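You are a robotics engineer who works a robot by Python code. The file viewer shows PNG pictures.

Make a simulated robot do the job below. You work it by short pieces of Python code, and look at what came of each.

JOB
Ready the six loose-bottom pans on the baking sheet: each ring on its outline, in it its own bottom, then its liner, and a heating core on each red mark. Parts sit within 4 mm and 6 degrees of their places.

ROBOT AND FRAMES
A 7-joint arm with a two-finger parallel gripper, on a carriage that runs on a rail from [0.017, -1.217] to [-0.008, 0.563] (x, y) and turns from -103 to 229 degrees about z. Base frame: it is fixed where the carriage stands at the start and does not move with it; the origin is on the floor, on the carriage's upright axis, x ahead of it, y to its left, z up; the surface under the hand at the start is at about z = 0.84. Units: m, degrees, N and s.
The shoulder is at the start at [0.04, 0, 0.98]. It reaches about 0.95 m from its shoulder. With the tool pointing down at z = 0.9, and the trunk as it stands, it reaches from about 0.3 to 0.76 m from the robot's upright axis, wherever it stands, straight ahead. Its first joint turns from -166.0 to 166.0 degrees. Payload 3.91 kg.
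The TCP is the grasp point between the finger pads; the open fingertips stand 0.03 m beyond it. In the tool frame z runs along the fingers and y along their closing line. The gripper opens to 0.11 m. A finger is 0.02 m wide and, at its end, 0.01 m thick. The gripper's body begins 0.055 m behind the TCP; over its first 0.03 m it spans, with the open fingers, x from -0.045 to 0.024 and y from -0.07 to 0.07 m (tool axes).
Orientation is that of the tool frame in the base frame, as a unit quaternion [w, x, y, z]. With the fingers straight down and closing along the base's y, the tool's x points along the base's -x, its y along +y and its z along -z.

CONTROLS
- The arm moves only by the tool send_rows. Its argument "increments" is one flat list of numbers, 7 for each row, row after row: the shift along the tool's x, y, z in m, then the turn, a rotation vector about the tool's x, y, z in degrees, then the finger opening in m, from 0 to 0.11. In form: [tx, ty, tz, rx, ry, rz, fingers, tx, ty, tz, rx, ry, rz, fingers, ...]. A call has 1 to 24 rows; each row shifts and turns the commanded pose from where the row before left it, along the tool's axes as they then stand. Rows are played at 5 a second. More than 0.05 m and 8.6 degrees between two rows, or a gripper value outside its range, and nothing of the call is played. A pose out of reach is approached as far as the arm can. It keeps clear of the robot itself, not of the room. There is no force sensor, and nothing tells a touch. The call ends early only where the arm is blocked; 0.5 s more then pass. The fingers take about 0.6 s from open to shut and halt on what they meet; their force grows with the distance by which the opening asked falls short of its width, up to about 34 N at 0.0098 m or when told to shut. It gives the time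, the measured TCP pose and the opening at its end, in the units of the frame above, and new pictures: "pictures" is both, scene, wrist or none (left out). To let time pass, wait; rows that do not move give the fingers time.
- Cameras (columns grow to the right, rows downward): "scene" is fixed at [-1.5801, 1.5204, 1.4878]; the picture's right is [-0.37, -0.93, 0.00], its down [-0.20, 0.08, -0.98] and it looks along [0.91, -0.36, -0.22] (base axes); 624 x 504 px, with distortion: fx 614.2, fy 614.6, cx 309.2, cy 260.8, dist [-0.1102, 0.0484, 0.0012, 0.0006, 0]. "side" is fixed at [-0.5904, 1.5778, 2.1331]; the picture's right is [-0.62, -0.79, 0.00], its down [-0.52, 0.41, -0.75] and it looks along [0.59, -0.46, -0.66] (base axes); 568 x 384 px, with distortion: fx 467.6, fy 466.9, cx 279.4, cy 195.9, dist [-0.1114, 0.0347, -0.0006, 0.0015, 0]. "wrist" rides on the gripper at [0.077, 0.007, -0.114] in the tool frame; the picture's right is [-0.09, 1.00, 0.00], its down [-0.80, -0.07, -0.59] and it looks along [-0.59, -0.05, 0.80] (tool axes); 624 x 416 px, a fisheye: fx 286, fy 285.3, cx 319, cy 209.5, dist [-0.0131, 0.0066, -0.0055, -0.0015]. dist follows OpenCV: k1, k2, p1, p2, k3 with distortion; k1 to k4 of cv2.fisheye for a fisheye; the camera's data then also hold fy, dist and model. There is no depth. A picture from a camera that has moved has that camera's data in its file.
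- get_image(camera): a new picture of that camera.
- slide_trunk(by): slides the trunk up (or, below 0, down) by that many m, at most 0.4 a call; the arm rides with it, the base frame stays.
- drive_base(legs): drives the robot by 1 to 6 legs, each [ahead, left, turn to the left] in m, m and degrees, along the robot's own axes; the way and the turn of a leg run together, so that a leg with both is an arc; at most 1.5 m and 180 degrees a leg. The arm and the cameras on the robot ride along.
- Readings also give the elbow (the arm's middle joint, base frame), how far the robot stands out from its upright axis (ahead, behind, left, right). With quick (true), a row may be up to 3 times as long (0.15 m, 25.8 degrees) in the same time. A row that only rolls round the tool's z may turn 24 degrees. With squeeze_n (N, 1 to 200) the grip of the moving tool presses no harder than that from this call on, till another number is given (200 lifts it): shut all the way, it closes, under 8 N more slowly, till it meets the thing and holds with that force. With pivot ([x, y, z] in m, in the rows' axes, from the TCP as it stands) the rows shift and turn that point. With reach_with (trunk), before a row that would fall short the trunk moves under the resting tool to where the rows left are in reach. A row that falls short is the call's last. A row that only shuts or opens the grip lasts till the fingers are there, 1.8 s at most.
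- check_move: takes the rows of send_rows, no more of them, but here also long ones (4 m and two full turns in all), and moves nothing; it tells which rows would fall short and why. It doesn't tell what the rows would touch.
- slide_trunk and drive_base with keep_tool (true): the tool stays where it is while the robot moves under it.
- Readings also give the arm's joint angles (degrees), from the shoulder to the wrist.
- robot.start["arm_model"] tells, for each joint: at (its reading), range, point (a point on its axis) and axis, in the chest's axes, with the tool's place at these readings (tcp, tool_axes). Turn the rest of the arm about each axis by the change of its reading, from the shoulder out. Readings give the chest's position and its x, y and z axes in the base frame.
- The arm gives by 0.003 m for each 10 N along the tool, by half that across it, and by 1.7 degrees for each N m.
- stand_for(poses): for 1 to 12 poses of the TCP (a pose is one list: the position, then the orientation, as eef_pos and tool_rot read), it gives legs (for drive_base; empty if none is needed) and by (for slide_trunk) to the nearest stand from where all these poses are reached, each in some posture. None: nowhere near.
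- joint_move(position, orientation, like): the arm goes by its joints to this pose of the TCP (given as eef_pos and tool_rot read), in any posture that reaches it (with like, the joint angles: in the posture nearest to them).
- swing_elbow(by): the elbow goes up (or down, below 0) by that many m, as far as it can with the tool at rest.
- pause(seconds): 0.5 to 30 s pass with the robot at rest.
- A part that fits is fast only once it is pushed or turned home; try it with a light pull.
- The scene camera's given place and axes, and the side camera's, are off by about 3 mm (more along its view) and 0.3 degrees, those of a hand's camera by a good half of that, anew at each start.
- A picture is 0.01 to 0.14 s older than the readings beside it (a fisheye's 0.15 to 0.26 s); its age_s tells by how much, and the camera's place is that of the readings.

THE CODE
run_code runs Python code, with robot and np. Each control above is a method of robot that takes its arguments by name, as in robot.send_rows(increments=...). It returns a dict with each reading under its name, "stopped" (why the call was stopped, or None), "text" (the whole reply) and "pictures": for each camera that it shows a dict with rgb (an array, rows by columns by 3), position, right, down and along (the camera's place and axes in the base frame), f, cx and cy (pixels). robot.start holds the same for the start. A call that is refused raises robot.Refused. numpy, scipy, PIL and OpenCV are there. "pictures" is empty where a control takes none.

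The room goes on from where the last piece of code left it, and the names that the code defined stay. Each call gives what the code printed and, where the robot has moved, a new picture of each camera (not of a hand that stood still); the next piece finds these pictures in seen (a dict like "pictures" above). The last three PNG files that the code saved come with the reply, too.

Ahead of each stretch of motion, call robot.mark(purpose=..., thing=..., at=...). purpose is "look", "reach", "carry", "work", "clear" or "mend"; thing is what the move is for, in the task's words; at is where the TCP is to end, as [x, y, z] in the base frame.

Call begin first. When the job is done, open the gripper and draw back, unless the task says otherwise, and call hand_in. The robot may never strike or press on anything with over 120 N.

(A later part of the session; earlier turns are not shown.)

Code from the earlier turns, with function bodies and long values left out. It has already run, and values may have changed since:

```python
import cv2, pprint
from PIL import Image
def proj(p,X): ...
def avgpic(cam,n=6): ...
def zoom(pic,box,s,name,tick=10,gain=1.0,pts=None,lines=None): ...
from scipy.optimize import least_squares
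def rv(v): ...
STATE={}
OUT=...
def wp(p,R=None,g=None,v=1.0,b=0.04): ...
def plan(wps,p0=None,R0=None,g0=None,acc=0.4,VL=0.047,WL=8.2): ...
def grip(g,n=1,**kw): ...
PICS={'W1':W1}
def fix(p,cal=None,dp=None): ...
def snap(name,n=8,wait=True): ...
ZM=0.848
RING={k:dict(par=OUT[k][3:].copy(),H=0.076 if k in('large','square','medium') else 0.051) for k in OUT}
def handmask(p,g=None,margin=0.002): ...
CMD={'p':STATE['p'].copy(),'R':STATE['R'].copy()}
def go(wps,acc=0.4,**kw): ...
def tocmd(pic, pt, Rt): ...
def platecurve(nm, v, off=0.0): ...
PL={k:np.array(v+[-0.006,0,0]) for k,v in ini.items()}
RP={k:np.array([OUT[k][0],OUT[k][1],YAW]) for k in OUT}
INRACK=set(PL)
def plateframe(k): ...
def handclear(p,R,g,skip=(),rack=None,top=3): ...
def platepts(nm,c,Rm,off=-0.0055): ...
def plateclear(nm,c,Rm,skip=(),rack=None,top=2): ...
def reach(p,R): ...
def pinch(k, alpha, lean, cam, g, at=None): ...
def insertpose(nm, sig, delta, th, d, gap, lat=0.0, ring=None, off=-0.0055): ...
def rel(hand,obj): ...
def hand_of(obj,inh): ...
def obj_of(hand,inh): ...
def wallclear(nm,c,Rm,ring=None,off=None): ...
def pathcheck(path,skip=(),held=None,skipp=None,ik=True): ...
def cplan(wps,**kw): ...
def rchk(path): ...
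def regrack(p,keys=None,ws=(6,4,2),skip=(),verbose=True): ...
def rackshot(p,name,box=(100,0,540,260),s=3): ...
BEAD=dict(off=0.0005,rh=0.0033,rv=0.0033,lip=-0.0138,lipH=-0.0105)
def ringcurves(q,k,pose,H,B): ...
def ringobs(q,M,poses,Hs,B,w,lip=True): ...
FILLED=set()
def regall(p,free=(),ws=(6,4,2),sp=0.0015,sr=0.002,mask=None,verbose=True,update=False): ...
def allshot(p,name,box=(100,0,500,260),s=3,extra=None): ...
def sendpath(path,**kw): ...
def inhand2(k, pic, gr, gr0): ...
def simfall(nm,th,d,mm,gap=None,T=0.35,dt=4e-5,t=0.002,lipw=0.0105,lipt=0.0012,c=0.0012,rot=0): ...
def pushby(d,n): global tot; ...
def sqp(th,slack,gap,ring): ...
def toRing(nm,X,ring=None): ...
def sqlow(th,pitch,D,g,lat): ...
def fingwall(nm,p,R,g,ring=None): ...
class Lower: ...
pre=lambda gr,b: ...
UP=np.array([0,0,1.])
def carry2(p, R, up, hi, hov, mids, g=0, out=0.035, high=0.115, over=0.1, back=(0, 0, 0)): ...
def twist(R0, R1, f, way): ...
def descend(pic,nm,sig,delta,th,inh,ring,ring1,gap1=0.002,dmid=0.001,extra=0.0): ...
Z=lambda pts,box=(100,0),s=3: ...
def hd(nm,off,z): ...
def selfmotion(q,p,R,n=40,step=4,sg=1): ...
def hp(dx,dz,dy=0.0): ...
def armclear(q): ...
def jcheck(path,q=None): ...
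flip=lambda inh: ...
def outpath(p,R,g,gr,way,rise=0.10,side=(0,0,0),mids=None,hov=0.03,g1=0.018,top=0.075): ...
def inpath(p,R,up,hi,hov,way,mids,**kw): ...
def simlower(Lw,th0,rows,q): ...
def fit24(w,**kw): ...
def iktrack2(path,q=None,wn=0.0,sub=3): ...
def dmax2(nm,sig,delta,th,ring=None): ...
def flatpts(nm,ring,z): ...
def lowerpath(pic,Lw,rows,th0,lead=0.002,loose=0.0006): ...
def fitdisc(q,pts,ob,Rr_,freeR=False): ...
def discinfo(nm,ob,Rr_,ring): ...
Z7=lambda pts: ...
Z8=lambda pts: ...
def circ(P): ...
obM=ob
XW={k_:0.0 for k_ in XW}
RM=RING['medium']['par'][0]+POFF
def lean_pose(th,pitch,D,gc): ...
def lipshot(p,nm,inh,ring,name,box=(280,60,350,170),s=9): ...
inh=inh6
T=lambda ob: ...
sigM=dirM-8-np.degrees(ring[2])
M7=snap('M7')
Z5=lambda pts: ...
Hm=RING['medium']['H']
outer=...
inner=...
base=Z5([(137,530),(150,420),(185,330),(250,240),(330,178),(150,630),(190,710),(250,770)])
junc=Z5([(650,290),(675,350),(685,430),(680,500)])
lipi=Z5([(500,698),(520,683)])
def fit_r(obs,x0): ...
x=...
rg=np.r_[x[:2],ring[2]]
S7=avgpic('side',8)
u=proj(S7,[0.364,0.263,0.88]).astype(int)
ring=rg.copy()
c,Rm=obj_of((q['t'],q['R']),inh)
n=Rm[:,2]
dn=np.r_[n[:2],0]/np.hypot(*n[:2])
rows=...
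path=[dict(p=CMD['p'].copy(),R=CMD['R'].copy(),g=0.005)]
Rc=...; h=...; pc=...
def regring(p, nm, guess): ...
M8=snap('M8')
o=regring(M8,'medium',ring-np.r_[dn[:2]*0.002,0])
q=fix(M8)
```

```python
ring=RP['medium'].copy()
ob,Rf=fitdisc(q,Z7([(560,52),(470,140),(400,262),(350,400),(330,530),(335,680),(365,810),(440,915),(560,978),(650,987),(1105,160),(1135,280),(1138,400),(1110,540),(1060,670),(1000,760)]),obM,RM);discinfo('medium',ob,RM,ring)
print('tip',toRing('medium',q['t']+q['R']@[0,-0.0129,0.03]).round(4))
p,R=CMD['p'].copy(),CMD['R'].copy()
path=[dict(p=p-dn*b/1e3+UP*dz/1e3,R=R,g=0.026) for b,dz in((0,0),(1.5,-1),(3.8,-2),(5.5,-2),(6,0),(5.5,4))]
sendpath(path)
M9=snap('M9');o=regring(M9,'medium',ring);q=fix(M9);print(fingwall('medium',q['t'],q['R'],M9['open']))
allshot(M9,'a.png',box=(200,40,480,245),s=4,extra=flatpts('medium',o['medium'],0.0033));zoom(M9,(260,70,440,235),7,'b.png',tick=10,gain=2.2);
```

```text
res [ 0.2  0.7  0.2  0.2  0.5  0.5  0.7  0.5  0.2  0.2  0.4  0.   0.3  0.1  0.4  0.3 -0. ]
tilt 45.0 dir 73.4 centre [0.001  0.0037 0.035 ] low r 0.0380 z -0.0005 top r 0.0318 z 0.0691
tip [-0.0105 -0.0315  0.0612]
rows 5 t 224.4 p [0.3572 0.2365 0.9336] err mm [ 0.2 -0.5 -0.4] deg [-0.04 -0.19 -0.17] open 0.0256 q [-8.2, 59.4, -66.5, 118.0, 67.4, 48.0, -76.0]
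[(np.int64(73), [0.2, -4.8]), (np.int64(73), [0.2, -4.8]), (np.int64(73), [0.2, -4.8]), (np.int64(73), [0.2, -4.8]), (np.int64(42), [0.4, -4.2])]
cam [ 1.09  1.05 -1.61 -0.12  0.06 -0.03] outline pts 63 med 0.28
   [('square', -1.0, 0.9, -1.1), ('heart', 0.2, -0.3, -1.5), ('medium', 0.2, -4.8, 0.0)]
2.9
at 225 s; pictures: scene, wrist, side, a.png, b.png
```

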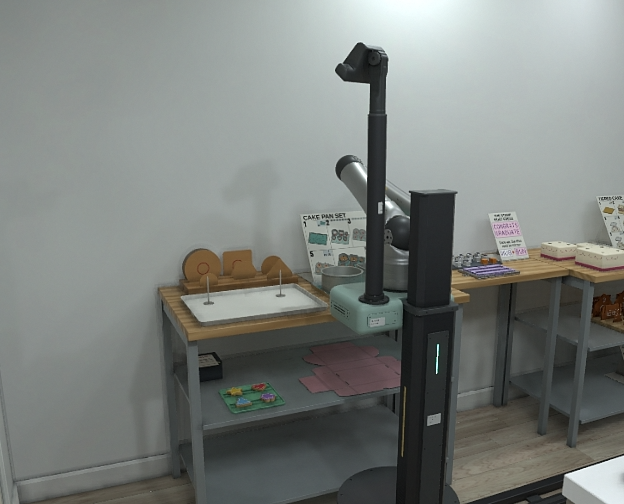

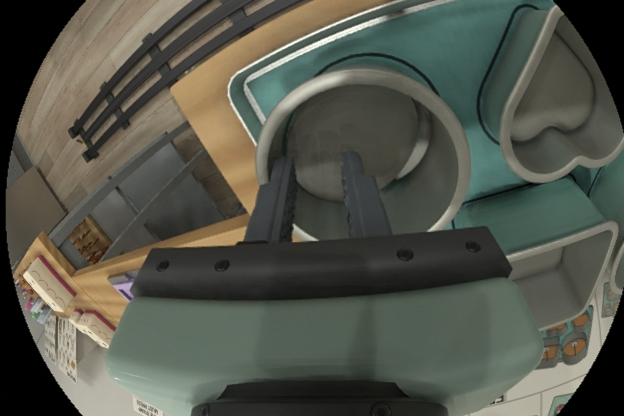

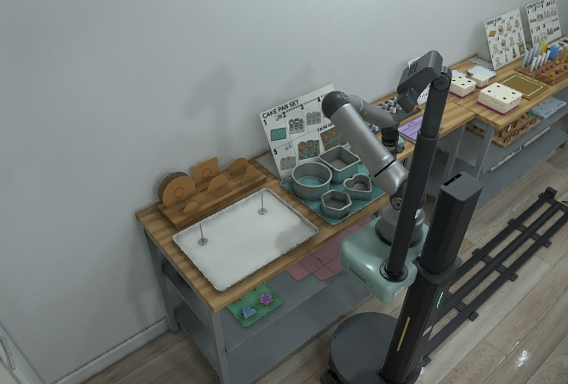

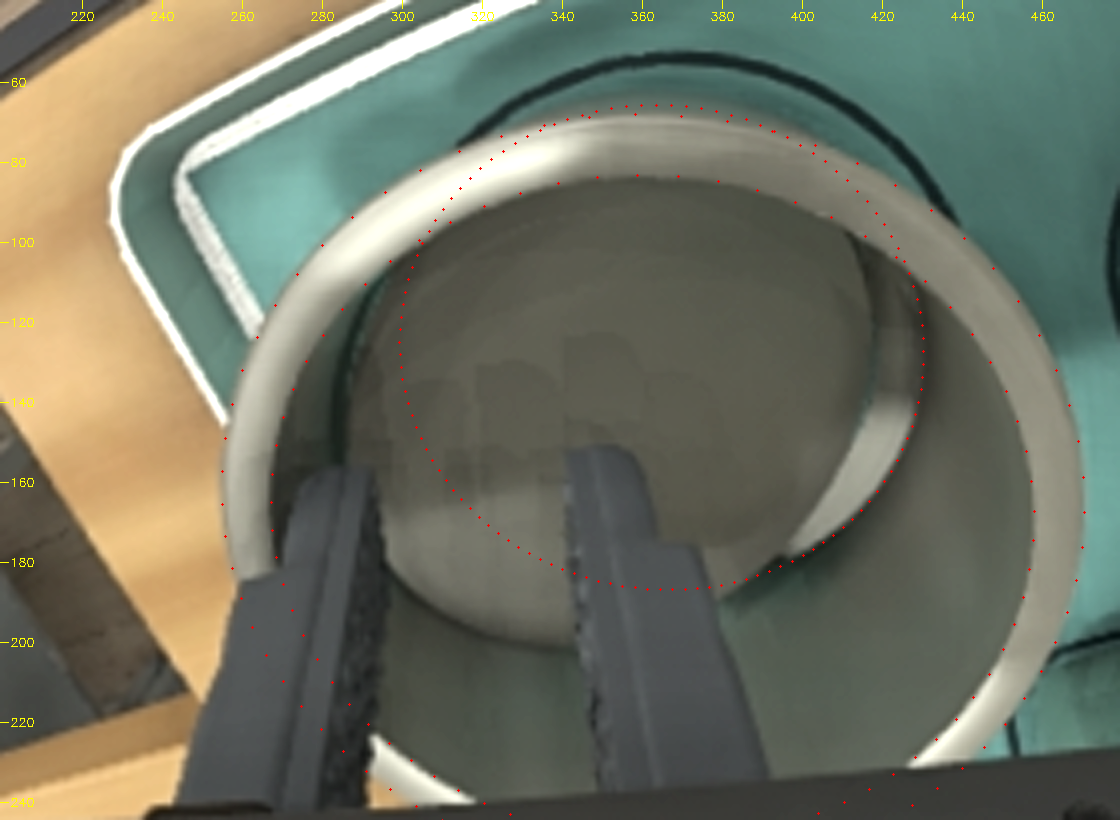

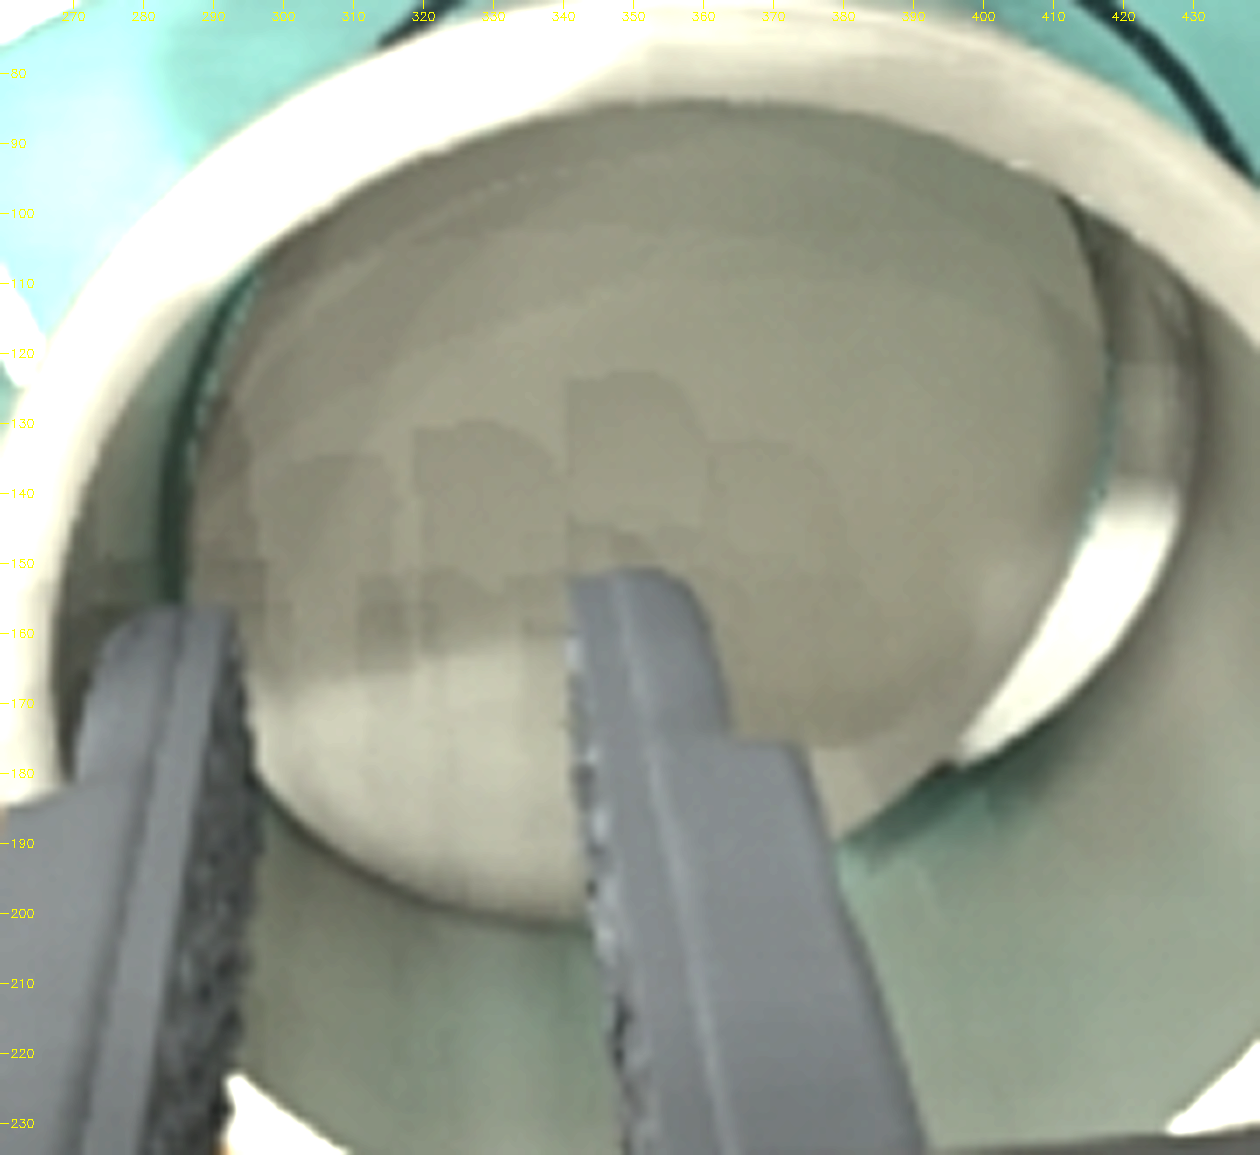

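```python
ring=RP['medium'].copy();Z7b=lambda pts:Z(pts,(260,70),7)
ob,Rf=fitdisc(q,Z7b([(262,275),(215,400),(190,520),(187,590),(262,770),(340,840),(450,898),(570,918),(1062,205),(1098,300),(1107,400),(1085,520),(1020,650),(960,735),(860,820)]),insertpose('medium',sigM,8,25,-0.004,-0.001),RM);top,dnp,thp=discinfo('medium',ob,RM,ring);obW=ob
print('tip inner',toRing('medium',q['t']+q['R']@[0,-0.0128,0.03]).round(4),'outer',toRing('medium',q['t']+q['R']@[0,-0.0228,0.03]).round(4),'pitch',np.degrees(np.arctan2(-q['R'][2,2],q['R'][:,2]@dn)))
axp=np.cross(UP,dnp);Rn=rv(axp*np.radians(0))@q['R']
for rr in(0.047,0.045,0.043,0.041):
    tipo=np.r_[ring[:2],0]-dnp*rr;tipo[2]=ob[0][2]+(0.001-((tipo-np.r_[ob[0][:2],0])[:2]@ob[1][:2,2]))/ob[1][2,2];h=tipo-Rn@[0,-0.0228,0.03]
    print(rr,'z',round(tipo[2]-ZM,4),[fingwall('medium',h-UP*dz,Rn,0.0256) for dz in(-0.01,0,0.005,0.01)])
e_,v_=simfall('medium',[23]*4,[-0.0035]*4,[0.2,0.35,0.5,0.8],T=0.3,dt=5e-5);print(e_,v_)
```

```text
res [0.2 0.8 0.1 0.8 0.2 0.5 0.1 0.4 0.3 0.2 0.3 0.1 0.6 0.1 0.1 0. ]
tilt 26.9 dir 64.7 centre [-0.002  -0.0044  0.0214] low r 0.0387 z -0.0018 top r 0.0492 z 0.0428
tip inner [-0.013  -0.0351  0.0655] outer [-0.0164 -0.0444  0.0672] pitch 99.58689924777939
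0.047 z 0.044 [2.2, 2.2, 2.2, 2.2]
0.045 z 0.0429 [4.1, 4.1, 4.1, 4.1]
0.043 z 0.0419 [6.1, 6.1, 6.1, 6.1]
0.041 z 0.0409 [8.0, 8.0, 8.0, 8.0]
[-0.     -0.     -0.     20.5276] [1.0563 1.0257 0.9713 0.0229]
at 225 s; pictures: none, as the robot has not moved
```

```python
def presspose(rr,z): return tocmd(M9,np.r_[ring[:2],ZM+z]-dnp*rr-Rn@[0,-0.0228,0.03],Rn)
w=[wp(*presspose(0.0445,0.052),0.026,v=0.4,b=0.003),wp(*presspose(0.0448,0.046),0.026,v=0.1,b=0.001),wp(*presspose(0.0465,0.0375),0.026,v=0.05)]
robot.mark(purpose='work',thing='medium bottom: press its high edge down onto the lip',at=list(w[-1]['p']));go(w)
M10=snap('M10');o=regring(M10,'medium',ring);q=fix(M10);print('outer',toRing('medium',q['t']+q['R']@[0,-0.0228,0.03]).round(4))
allshot(M10,'a.png',box=(200,40,500,245),s=4,extra=flatpts('medium',o['medium'],0.0033));
```

```text
rows 6 t 226.3 p [0.3536 0.2401 0.9094] err mm [0.7 0.6 5.2] deg [-0.62 -0.16 -0.13] open 0.0255 q [-7.2, 61.4, -63.8, 118.7, 71.5, 45.5, -78.4]
[(np.int64(55), [-0.0, -5.2]), (np.int64(55), [-0.0, -5.2]), (np.int64(55), [-0.0, -5.2]), (np.int64(55), [-0.0, -5.2]), (np.int64(18), [-1.5, -4.4])]
cam [ 0.63  1.22 -0.87 -0.11  0.08  0.02] outline pts 61 med 0.29
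   [('square', -1.0, 1.1, -1.1), ('heart', 0.2, -0.4, -1.4), ('medium', -0.0, -5.2, 0.0)]
outer [-0.0197 -0.0421  0.0424]
at 227 s; pictures: scene, wrist, side, a.png
```

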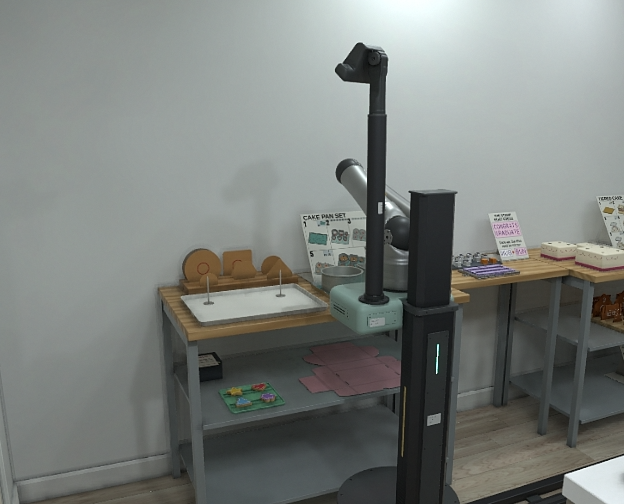

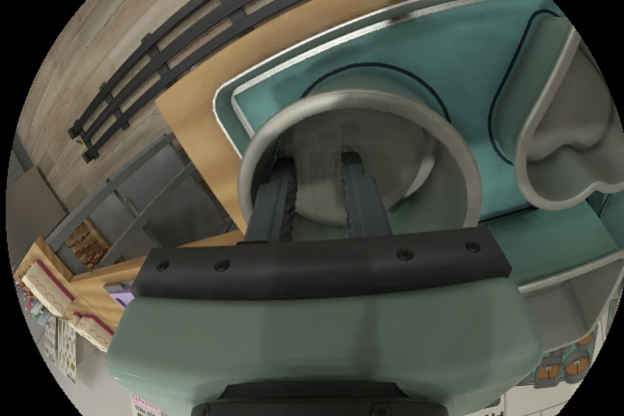

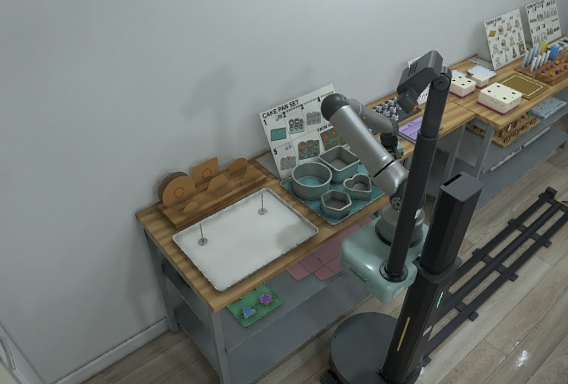

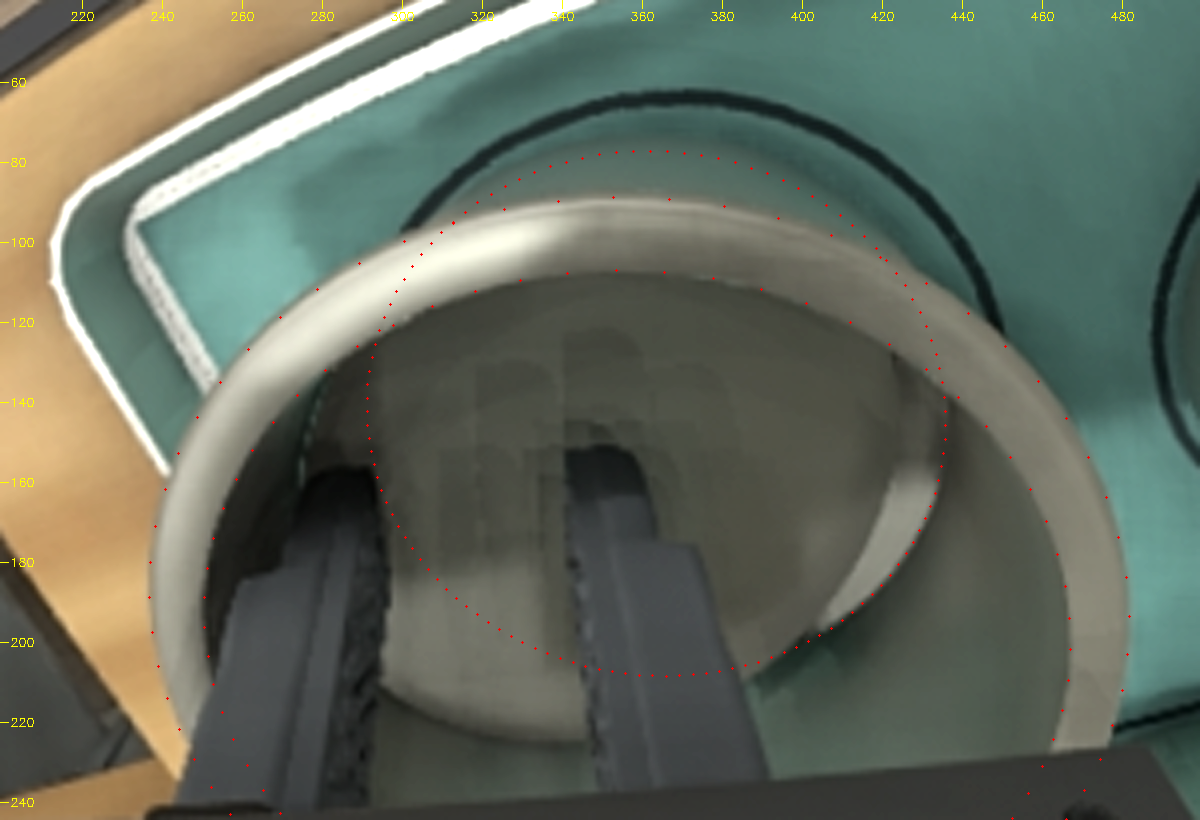

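```python
P10=STATE['p'].copy();C20=STATE['cp'].copy();R20=CMD['R'].copy();P20=P10.copy();tot=np.zeros(3)
print((CMD['p']-C20)*1e3)
pushby(-dnp*0.003-UP*0.006,5)
M11=snap('M11');o=regring(M11,'medium',RP['medium']);q=fix(M11);print('moved',((STATE['p']-P20)*1e3).round(1),'outer',toRing('medium',q['t']+q['R']@[0,-0.0228,0.03]).round(4))
allshot(M11,'a.png',box=(200,40,500,245),s=4,extra=flatpts('medium',o['medium'],0.0033));
```

```text
[0.1784 0.1625 1.2886]
cmd mm [-1.3 -2.7 -6. ] moved [ -2.9  -2.6 -10.4] open 0.0257 None t 228.3
[(np.int64(41), [-1.2, -7.1]), (np.int64(41), [-1.2, -7.1]), (np.int64(41), [-1.2, -7.1]), (np.int64(41), [-1.2, -7.1]), (np.int64(41), [-1.2, -7.1])]
cam [ 0.53  0.33 -0.13 -0.09  0.06  0.01] outline pts 47 med 0.3
   [('square', -1.1, 1.1, -1.0), ('heart', 0.3, -0.5, -1.4), ('medium', -1.2, -7.1, 0.0)]
moved [ -2.7  -2.5 -10.2] outer [-0.0206 -0.0422  0.0302]
at 229 s; pictures: scene, wrist, side, a.png
```

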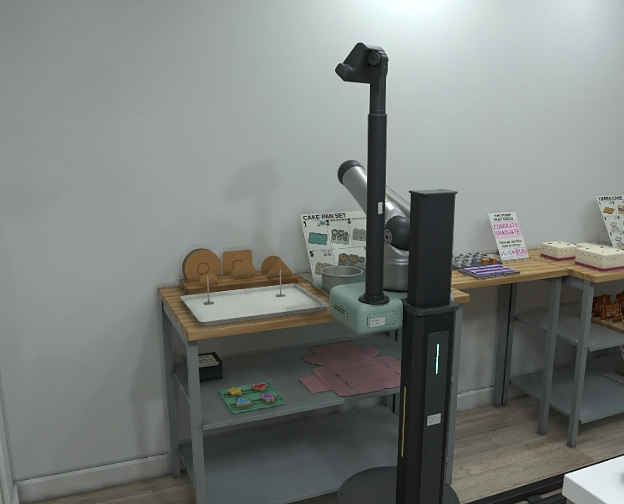

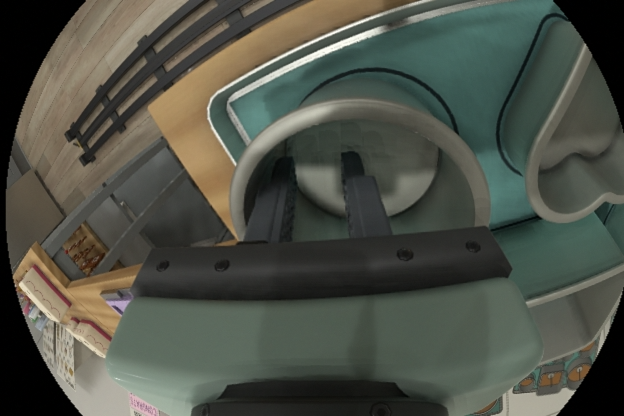

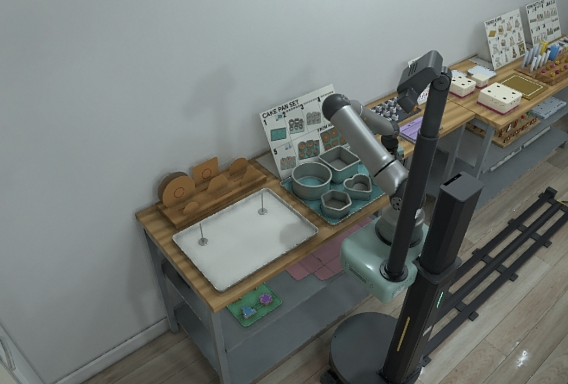

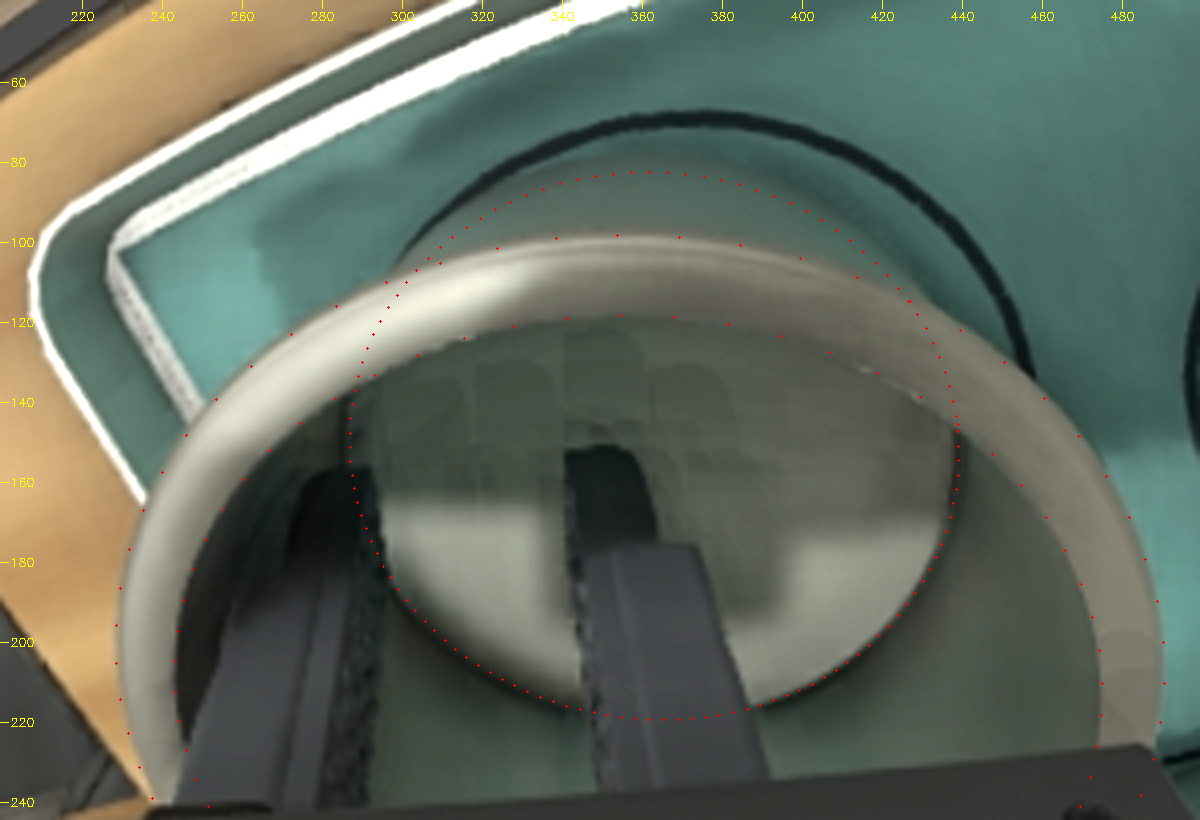

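```python
FILLED.add('medium');CMD['p']=0.5*(CMD['p']+STATE['p']);k=('large','B');print(PL[k],PL[('large','L')])
XW={k_:-1.1 for k_ in XW}
def wallclear0(nm,c,Rm,ring=None): return wallclear(nm,c,Rm,ring=ring)[0]
print([round(dmax2(n_,0,0,t_)*1e3,1) for n_,t_ in(('medium',46.5),('small',44),('large',36),('heart',37.5))])
D=0.013
for a,lean in((45,18),(50,17),(52,16)):
    gr=pinch(k,a,lean,-1,D);print(a,lean,'%.4f %.4f'%(reach(*gr),reach(gr[0]+UP*0.035,gr[1])),handclear(*gr,0.02,skip=(k,)))
gr=pinch(k,50,17,-1,D);gr0=pinch(k,50,0,-1,D);p,R=CMD['p'].copy(),CMD['R'].copy()
w=outpath(p,R,0.026,gr,-1,side=dnp*0.006,mids=[([0.46,0.52,1.06],0.4),([0.62,0.85,1.09],0.85)],top=0.07,rise=0.12,hov=0.034,g1=0.024);w[-2]['p']+=[-0.004,0,0];path=fit24(w);print(twist(R,gr[1],1,-1)[1]);pathcheck(path);qe=jcheck(path);pathA=path
inh=flip(rel(gr0,plateframe(k)));up=np.array([-0.02,0,1.])
for dnA in(30,40,50):
    Lw=Lower('large',dnA-50,50,inh,RP['large']);hi=hand_of(insertpose('large',dnA-50,50,36,0.003,-0.001),inh);print(dnA,fingwall('large',*hi,0.002),handclear(*hi,0.002,skip=('ring large',)),reach(*hi))
    w=inpath(gr[0],gr[1],up,hi,0.081,1,[([0.58,0.82,1.17],0.4)],high=0.15,back=(-0.02,0,0),over=0.13);path=plan(w,p0=gr[0],R0=gr[1],g0=0);pathcheck(path,skip=(k,),held=('large',inh),skipp=('rack',k));q2=jcheck(path,qe)
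    simlower(Lw,36,Lw.rows(36,31,0.005,g1=0.026,pitch1=97),q2)
```

```text
[ 0.7805  1.0356  0.9186 -0.0054  0.0143  0.    ] [ 0.7432  1.0355  0.9177 -0.0048  0.0257 -0.0001]
[np.float64(6.2), np.float64(5.0), np.float64(6.3), np.float64(3.9)]
45 18 0.7341 0.7340 [(10.2, ('large', 'L'), 'finger'), (24.6, ('square', 'L'), 'body'), (33.0, 'wall', 'body')]
50 17 0.7321 0.7312 [(10.7, ('large', 'L'), 'finger'), (12.4, ('square', 'L'), 'body'), (27.2, ('hex', 'L'), 'body')]
52 16 0.7337 0.7324 [(7.2, ('square', 'L'), 'body'), (11.3, ('large', 'L'), 'finger'), (23.2, ('hex', 'L'), 'body')]
-82
rows 24 max reach 0.731 min 0.441 hand [('ring medium', 4.1, 0, 'finger'), (('large', 'B'), 11.5, 23, 'finger'), (('large', 'L'), 17.0, 23, 'finger'), ('wall', 31.4, 23, 'body')]
   q end [-33.  82. -59.  33. 111.  64.  86.] margins [113.  36.  65.  28.  53.  16.  86.] max step 13.0 err 0.0001 arm (70, 'wall') elbow end [0.37 0.75 1.18]
30 9.4 [(34.4, 'ring heart', 'body'), (34.9, 'ring hex', 'body'), (42.3, 'ring square', 'body')] 0.3189404030398886
rows 19 max reach 0.732 min 0.309 hand [(('large', 'L'), 25.1, 0, 'finger'), (('square', 'L'), 27.7, 0, 'body'), ('wall', 31.7, 0, 'body'), ('ring large', 80.1, 18, 'finger')] plate [('ring large', 13.5, 18), (('square', 'L'), 18.3, 0), ('table', 23.3, 0), ('wall', 24.5, 0)]
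   q end [-34.  54. -73. 143. 117.  93. -52.] margins [93. 35. 59.  4. 47. 22. 86.] max step 15.0 err 0.0001 arm (70, 'wall') elbow end [0.31 0.71 1.35]
   q end [-49.  73. -78. 115.  71.  72.  -0.] margins [115.  45.  69.   6.  36.  20. 112.] max step 7.0 err 0.0001 arm (113, 'ring heart') elbow end [0.3  0.82 1.25]
40 9.4 [(24.1, 'ring square', 'body'), (34.4, 'ring heart', 'body'), (47.2, 'ring hex', 'body')] 0.3554001723773155
rows 19 max reach 0.732 min 0.346 hand [(('large', 'L'), 25.1, 0, 'finger'), (('square', 'L'), 27.9, 0, 'body'), ('wall', 31.7, 0, 'body'), ('ring large', 80.1, 18, 'finger')] plate [('ring large', 13.5, 18), (('square', 'L'), 18.3, 0), ('table', 23.5, 0), ('wall', 24.5, 0)]
   q end [-27.  55. -71. 136. 108.  97. -57.] margins [96. 35. 62. 11. 53. 18. 86.] max step 14.0 err 0.0002 arm (70, 'wall') elbow end [0.33 0.68 1.35]
   q end [-49.  75. -80. 114.  73.  74. -11.] margins [115.  43.  67.  12.  47.  17. 107.] max step 6.0 err 0.0001 arm (108, 'ring medium') elbow end [0.3  0.82 1.23]
50 9.4 [(9.4, 'ring square', 'body'), (34.4, 'ring heart', 'body'), (65.2, 'ring hex', 'finger')] 0.39479817168300696
rows 19 max reach 0.732 min 0.386 hand [(('large', 'L'), 25.1, 0, 'finger'), (('square', 'L'), 28.0, 0, 'body'), ('wall', 31.7, 0, 'body'), ('ring large', 80.1, 18, 'finger')] plate [('ring large', 13.5, 18), (('square', 'L'), 18.3, 0), ('table', 23.6, 0), ('wall', 24.5, 0)]
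   q end [-23.  56. -69. 129. 101. 101. -61.] margins [99. 35. 65. 18. 53. 14. 86.] max step 14.0 err 0.0002 arm (70, 'wall') elbow end [0.34 0.66 1.34]
   q end [-49.  77. -82. 114.  75.  75. -22.] margins [115.  41.  65.  19.  55.  15. 104.] max step 5.0 err 0.0001 arm (95, 'ring medium') elbow end [0.3  0.82 1.22]
at 229 s; pictures: none, as the robot has not moved
```

```python
aL=47;gr=pinch(k,aL,18,-1,D);gr0=pinch(k,aL,0,-1,D);print(reach(*gr),handclear(*gr,0.02,skip=(k,)))
w=outpath(p,R,0.026,gr,-1,side=dnp*0.008,mids=[([0.46,0.52,1.06],0.4),([0.62,0.85,1.09],0.85)],top=0.07,rise=0.12,hov=0.034,g1=0.024);w[-2]['p']+=[-0.004,0,0];path=fit24(w);pathcheck(path);jcheck(path);txt=rchk(path);print(txt)
if txt.startswith('every'):
    robot.mark(purpose='reach',thing='large bottom',at=list(gr[0]));sendpath(path)
    N1=snap('N1');regrack(N1);rackshot(N1,'a.png')
```

```text
0.7317982724575922 [(10.2, ('large', 'L'), 'finger'), (19.9, ('square', 'L'), 'body'), (33.0, 'wall', 'body')]
rows 24 max reach 0.731 min 0.441 hand [('ring medium', 5.1, 0, 'finger'), (('large', 'B'), 11.9, 23, 'finger'), (('large', 'L'), 17.5, 23, 'finger'), ('wall', 33.0, 23, 'body')]
   q end [-34.  81. -61.  33. 109.  63.  88.] margins [112.  37.  65.  28.  55.  18.  84.] max step 13.0 err 0.0001 arm (74, 'wall') elbow end [0.36 0.75 1.18]
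every row is in reach
rows 24 t 234.2 p [0.7734 0.969  1.017 ] err mm [-1.8 -0.3  2.5] deg [ 0.22  0.47 -0.03] open 0.0237 q [-33.7, 80.8, -58.6, 32.4, 106.5, 63.0, 88.8]
regrack [-0.43 -2.87  3.47 -0.04  0.16 -0.15] 65 med 0.47
at 235 s; pictures: scene, wrist, side, a.png
```

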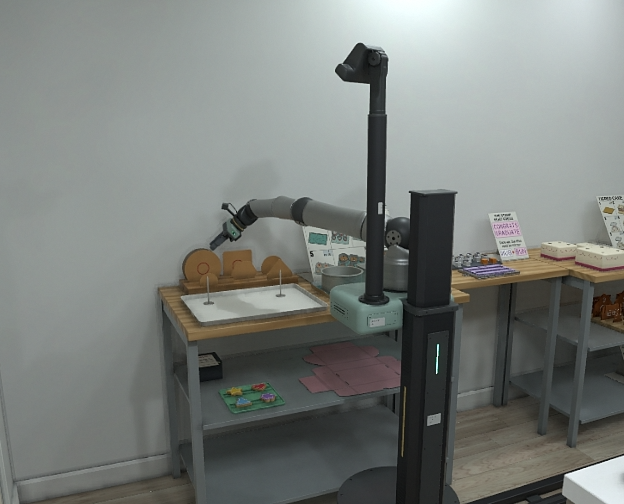

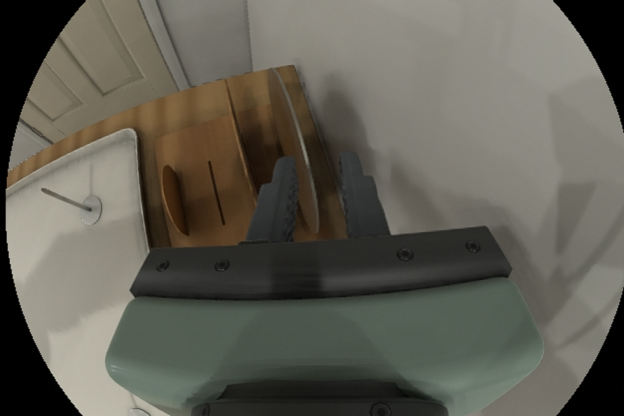

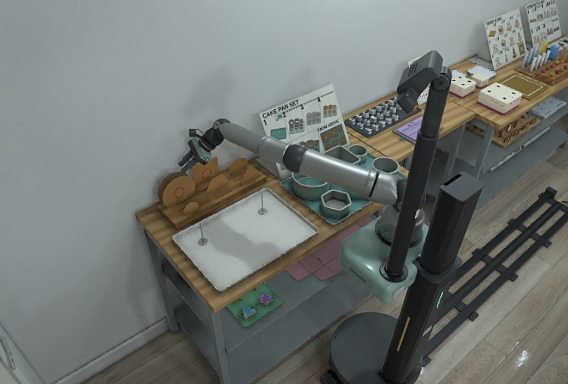

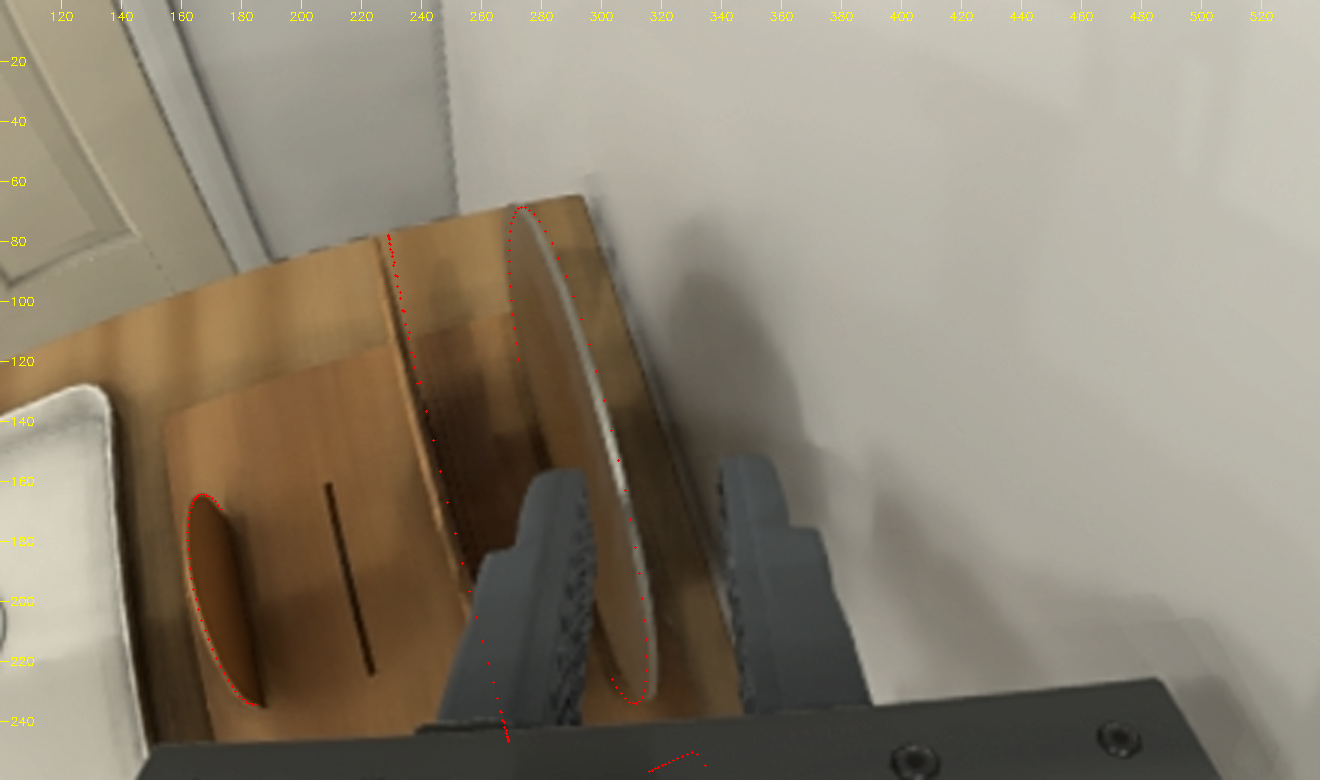

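```python
PL0={k_:v.copy() for k_,v in PL.items()}
for k_ in PL: PL[k_][3]=-0.0061
for n_ in('H7','H8','J1','J2','K1','K2','M1','M2','N1'):
    p_=PICS[n_];old=p_.get('dp');print(n_,end=' ');regrack(p_);p_['dp2']=p_['dp'];
    if n_!='N1': p_['dp']=old
N1['dp']=None;rackshot(N1,'a.png',box=(140,50,360,245),s=6)
```

```text
H7 regrack [ 1.06 -1.13 -1.29 -0.05 -0.08 -0.14] 44 med 0.25
H8 regrack [ 1.88 -2.07 -0.88 -0.03 -0.05 -0.11] 41 med 0.24
J1 regrack [-0.59  4.35 -0.37 -0.05  0.09  0.1 ] 89 med 0.27
J2 regrack [ 0.42  3.7  -1.32 -0.16  0.1   0.19] 95 med 0.25
K1 regrack [ 2.25 -0.25 -2.35 -0.02  0.08 -0.05] 67 med 0.22
K2 regrack [ 3.19  0.32 -1.72 -0.04  0.08 -0.16] 64 med 0.35
M1 regrack [-1.25  0.45  1.72  0.01  0.17 -0.03] 55 med 0.37
M2 regrack [-0.96  0.08  2.91 -0.08  0.09 -0.17] 52 med 0.36
N1 regrack [-0.53 -2.73  3.34 -0.04  0.15 -0.14] 64 med 0.48
at 235 s; pictures: a.png
```

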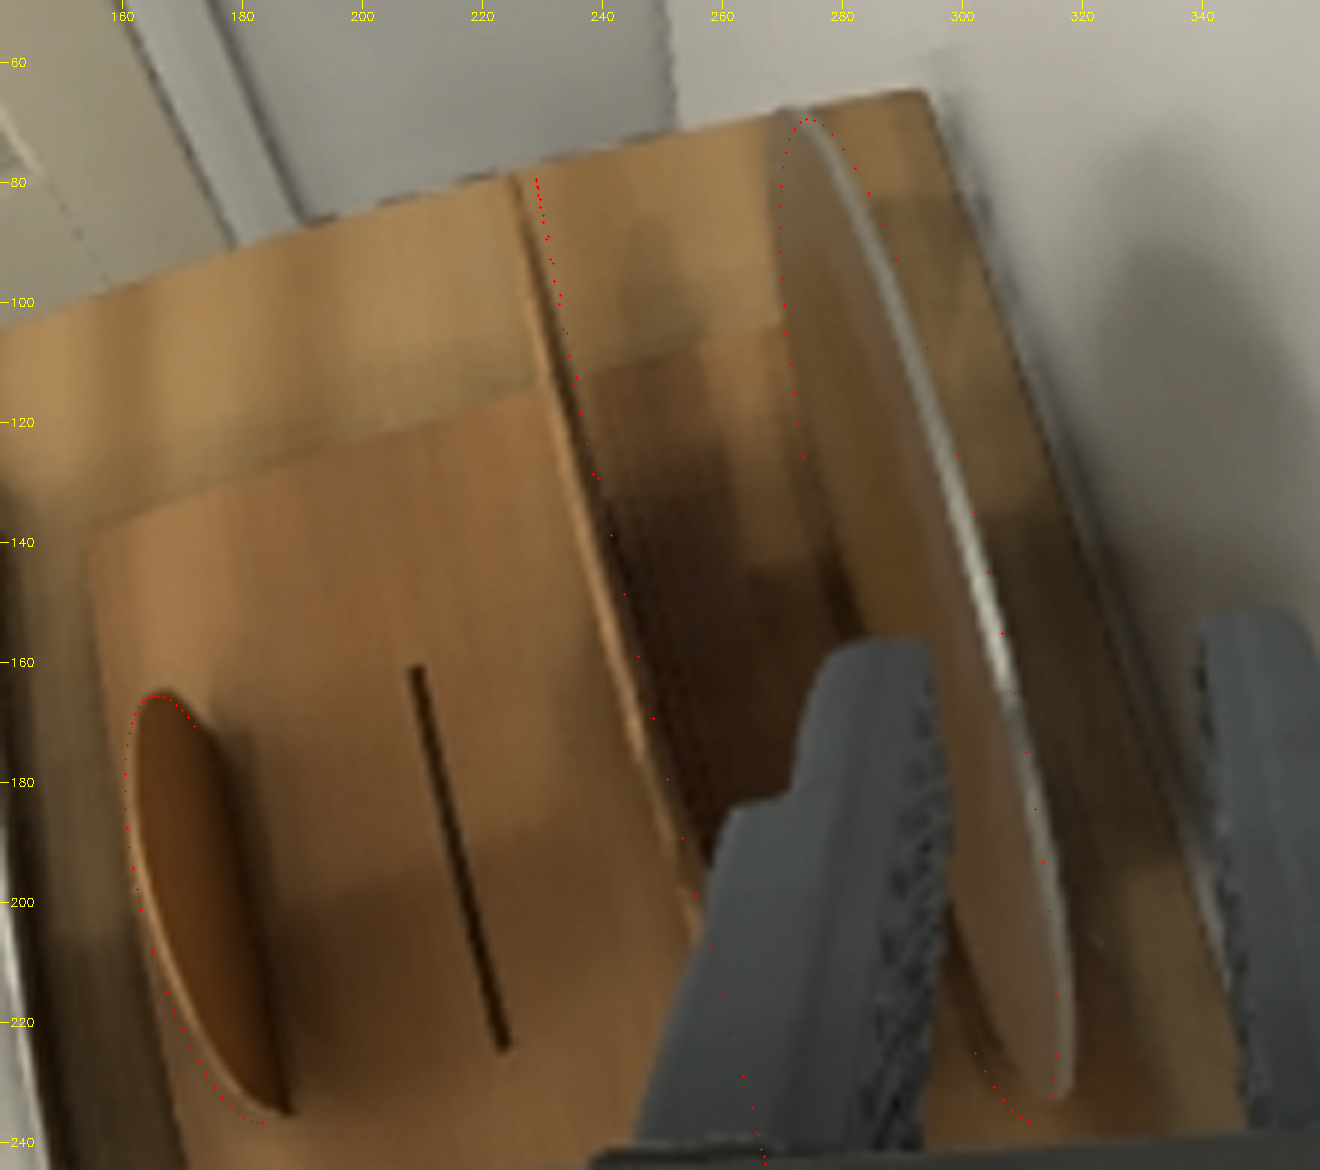

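```python
q=fix(N1);Z6=lambda pts:Z(pts,(140,50),6)
def fitrack(q,k,pts,pts_front=None,sy=0.003):
    a=np.linspace(0,2*np.pi,2000);R_=RING[k[0]]['par'][0]-0.0063;v0=PL[k].copy()
    def un(x):
        v=v0.copy();v[:3]+=x[:3];v[4]+=x[3];Rm=rv(np.array([0,0,x[4]]))@platecurve(k[0],v)[1];return v,Rm
    def res(x):
        v,Rm=un(x);r=[]
        for P_,zz in((pts,0.0),(pts_front,-0.001)):
            if P_ is None: continue
            uv=proj(q,v[:3]+np.c_[R_*np.cos(a),R_*np.sin(a),0*a+zz]@Rm.T);r.append(np.linalg.norm(uv[None]-np.array(P_)[:,None],axis=2).min(1)/0.5)
        return np.r_[np.concatenate(r),x/np.array([0.003,sy,sy,0.015,0.01])]
    s=least_squares(res,np.zeros(5),x_scale=[0.002]*3+[0.01]*2);print('shift mm',(s.x[:3]*1e3).round(1),np.degrees(s.x[3:]).round(2),s.fun.round(1));return un(s.x)[0]
v=fitrack(q,k,Z6([(795,106),(835,150),(882,270),(940,440),(985,610),(1020,750),(1050,900),(1067,1020),(1056,1098)]),Z6([(768,170),(776,300),(800,430),(1005,1040)]))
print(v)
```

```text
shift mm [1.2 1.9 1.8] [-2.54  1.31] [ 0.   1.5  0.3  0.1  1.   0.5  0.3  0.5  0.2  0.7  1.1  1.3  2.4  0.4  0.6  0.6 -3.   2.3]
[ 0.7817  1.0375  0.9204 -0.0061 -0.03    0.    ]
at 235 s; pictures: none, as the robot has not moved
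```

```python
PL[k][1:3]=v[1:3];PL[k][4]=0.005;PL[k][0]=0.781
gr=pinch(k,aL,18,-1,D+0.0008);gr0=pinch(k,aL,0,-1,D+0.0008);print(reach(*gr))
pc,Rc=tocmd(N1,*gr);path=cplan([wp(pc,Rc,0.018,v=0.5)]);print(rchk(path));sendpath(path);grip(0.0)
N2=snap('N2',wait=False);inh=flip(inhand2(k,N2,gr,gr0));rackshot(N2,'a.png');print(inh[0],STATE['p']-CMD['p'])
```

```text
0.7314998294029766
every row is in reach
rows 3 t 235.7 p [0.7744 0.9728 0.9821] err mm [0.1 0.7 1.2] deg [ 0.32  0.03 -0.03] open 0.0178 q [-33.9, 83.0, -56.4, 32.9, 107.4, 60.1, 85.2]
grip 0.0 -> 0.0056 t 236.6 p [0.7747 0.9723 0.9818] None
grip offset mm [ 0.  -1.6 -0.5] spin -0.16
[ 0.0013 -0.      0.0917] [0.0004 0.     0.0006]
at 237 s; pictures: scene, wrist, side, a.png
```

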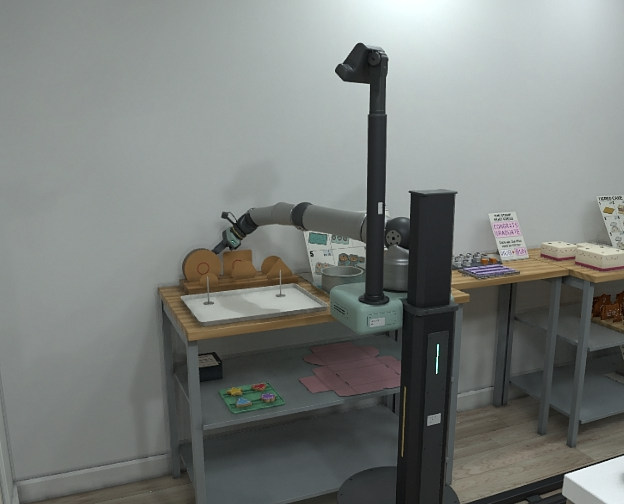

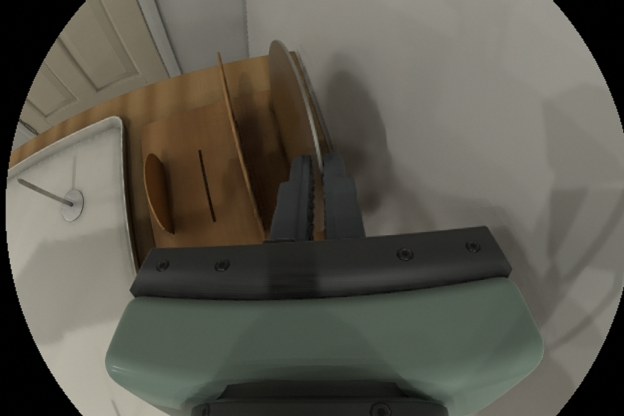

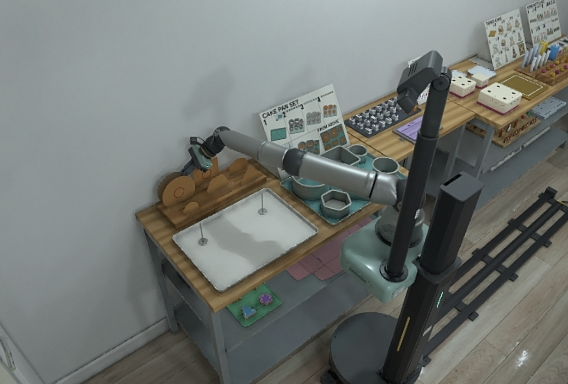

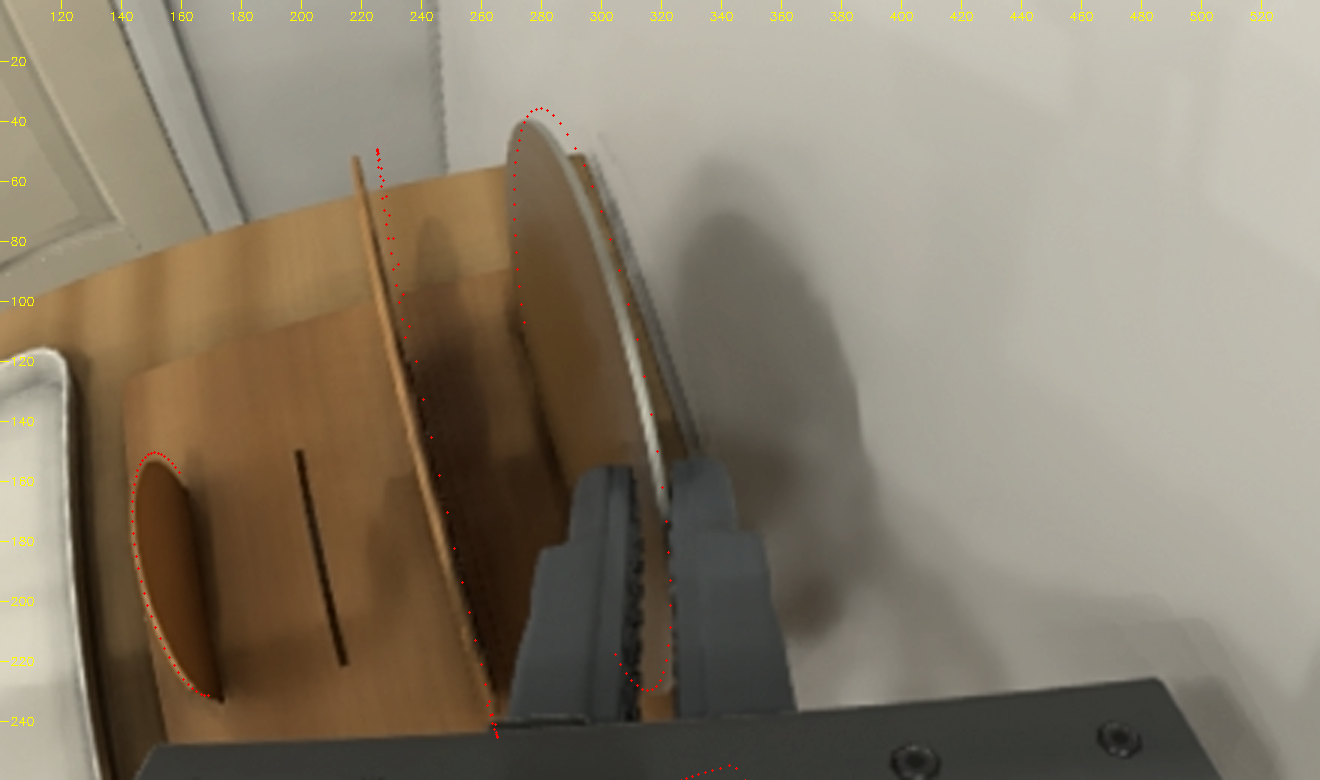

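View /tmp

```text
4.0K	/tmp
```

```python
import inspect
k=('large','B');print(aL,inh[0],inh[1].round(3))
nm='large';sig=40-47;delta=47;th=36
hi=hand_of(insertpose('large',sig,47,36,0.003,-0.001),inh)
p,R=CMD['p'].copy(),CMD['R'].copy();up=np.array([-0.02,0,1])
w=inpath(p,R,up,hi,0.081,1,[([0.58,0.82,1.17],0.4)],high=0.15,back=(-0.02,0,0),over=0.13)
path=fit24(w)
INRACK.discard(k)
pathcheck(path,held=('large',inh));qe=jcheck(path,STATE['q']);print(rchk(path))
for i,w_ in enumerate(path):
    c,Rm=obj_of((w_['p'],w_['R']),inh);X=platepts('large',c,Rm);print(i,w_['p'].round(3),c.round(3),round(X[:,2].min(),3),plateclear('large',c,Rm))
p0=avgpic('scene',2);Image.fromarray(p0['rgb']).save('s.png');p0=avgpic('side',2);Image.fromarray(cv2.resize(p0['rgb'],None,fx=2,fy=2)).save('sd.png');Image.fromarray(cv2.resize(avgpic('wrist',2)['rgb'],None,fx=2,fy=2)).save('w.png')
```

```text
47 [ 0.0013 -0.      0.0917] [[-0.733  0.68   0.   ]
 [-0.     0.     1.   ]
 [ 0.68   0.733  0.   ]]
rows 19 max reach 0.730 min 0.348 hand [(('large', 'L'), 24.1, 0, 'finger'), ('wall', 34.5, 0, 'body'), (('square', 'L'), 36.4, 0, 'body'), ('ring large', 80.0, 18, 'finger')] plate [('rack', -0.4, 0), ('ring large', 13.5, 18), ('wall', 21.6, 0), (('square', 'L'), 22.2, 0)]
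   q end [-26.  51. -68. 136. 106.  93. -58.] margins [96. 36. 65. 11. 57. 22. 85.] max step 14.0 err 0.0002 arm (77, 'wall') elbow end [0.32 0.67 1.37]
every row is in reach
0 [0.774 0.972 0.981] [0.802 1.037 0.923] 0.85 [(-6.4, 'rack'), (10.6, 'table')]
1 [0.774 0.972 0.997] [0.801 1.037 0.938] 0.865 [(-0.4, 'rack'), (21.6, 'wall')]
2 [0.773 0.972 1.021] [0.8   1.037 0.963] 0.89 [(18.5, 'rack'), (22.2, ('square', 'L'))]
3 [0.765 0.972 1.06 ] [0.793 1.037 1.001] 0.928 [(29.7, ('square', 'L')), (29.9, 'wall')]
4 [0.754 0.97  1.105] [0.782 1.034 1.045] 0.973 [(40.0, 'wall'), (41.7, ('large', 'L'))]
5 [0.727 0.951 1.135] [0.756 1.013 1.075] 1.003 [(34.0, ('large', 'L')), (61.6, ('square', 'L'))]
6 [0.693 0.921 1.144] [0.724 0.982 1.083] 1.013 [(29.8, ('large', 'L')), (66.3, ('square', 'L'))]
7 [0.659 0.89  1.152] [0.691 0.95  1.09 ] 1.021 [(54.3, ('large', 'L')), (84.1, ('square', 'L'))]
8 [0.625 0.86  1.159] [0.659 0.917 1.096] 1.029 [(90.2, ('hex', 'L')), (91.3, ('large', 'L'))]
9 [0.595 0.825 1.162] [0.631 0.881 1.098] 1.033 [(99.0, ('hex', 'L')), (126.2, ('large', 'L'))]
10 [0.57  0.786 1.157] [0.609 0.841 1.094] 1.032 [(106.8, ('hex', 'L')), (129.2, ('heart', 'L'))]
11 [0.552 0.745 1.147] [0.592 0.798 1.084] 1.025 [(100.7, ('heart', 'L')), (105.0, 'card')]
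12 [0.536 0.704 1.134] [0.579 0.756 1.072] 1.016 [(82.2, 'card'), (83.3, ('heart', 'L'))]
13 [0.52  0.662 1.121] [0.566 0.714 1.061] 1.007 [(72.4, 'card'), (81.9, ('heart', 'L'))]
14 [0.504 0.621 1.108] [0.553 0.672 1.049] 0.998 [(75.4, 'card'), (95.2, ('heart', 'L'))]
15 [0.489 0.579 1.096] [0.539 0.63  1.038] 0.99 [(80.8, 'card'), (86.0, 'ring large')]
16 [0.473 0.538 1.083] [0.526 0.588 1.027] 0.981 [(65.5, 'ring large'), (86.7, 'card')]
17 [0.46  0.503 1.062] [0.514 0.553 1.008] 0.963 [(46.0, 'ring large'), (87.3, 'card')]
18 [0.456 0.494 1.033] [0.511 0.544 0.979] 0.935 [(21.8, 'ring large'), (71.5, 'ring square')]
19 [0.456 0.494 1.02 ] [0.511 0.544 0.966] 0.922 [(13.5, 'ring large'), (62.0, 'ring square')]
at 237 s; pictures: scene, wrist, side, s.png, sd.png, w.png
```

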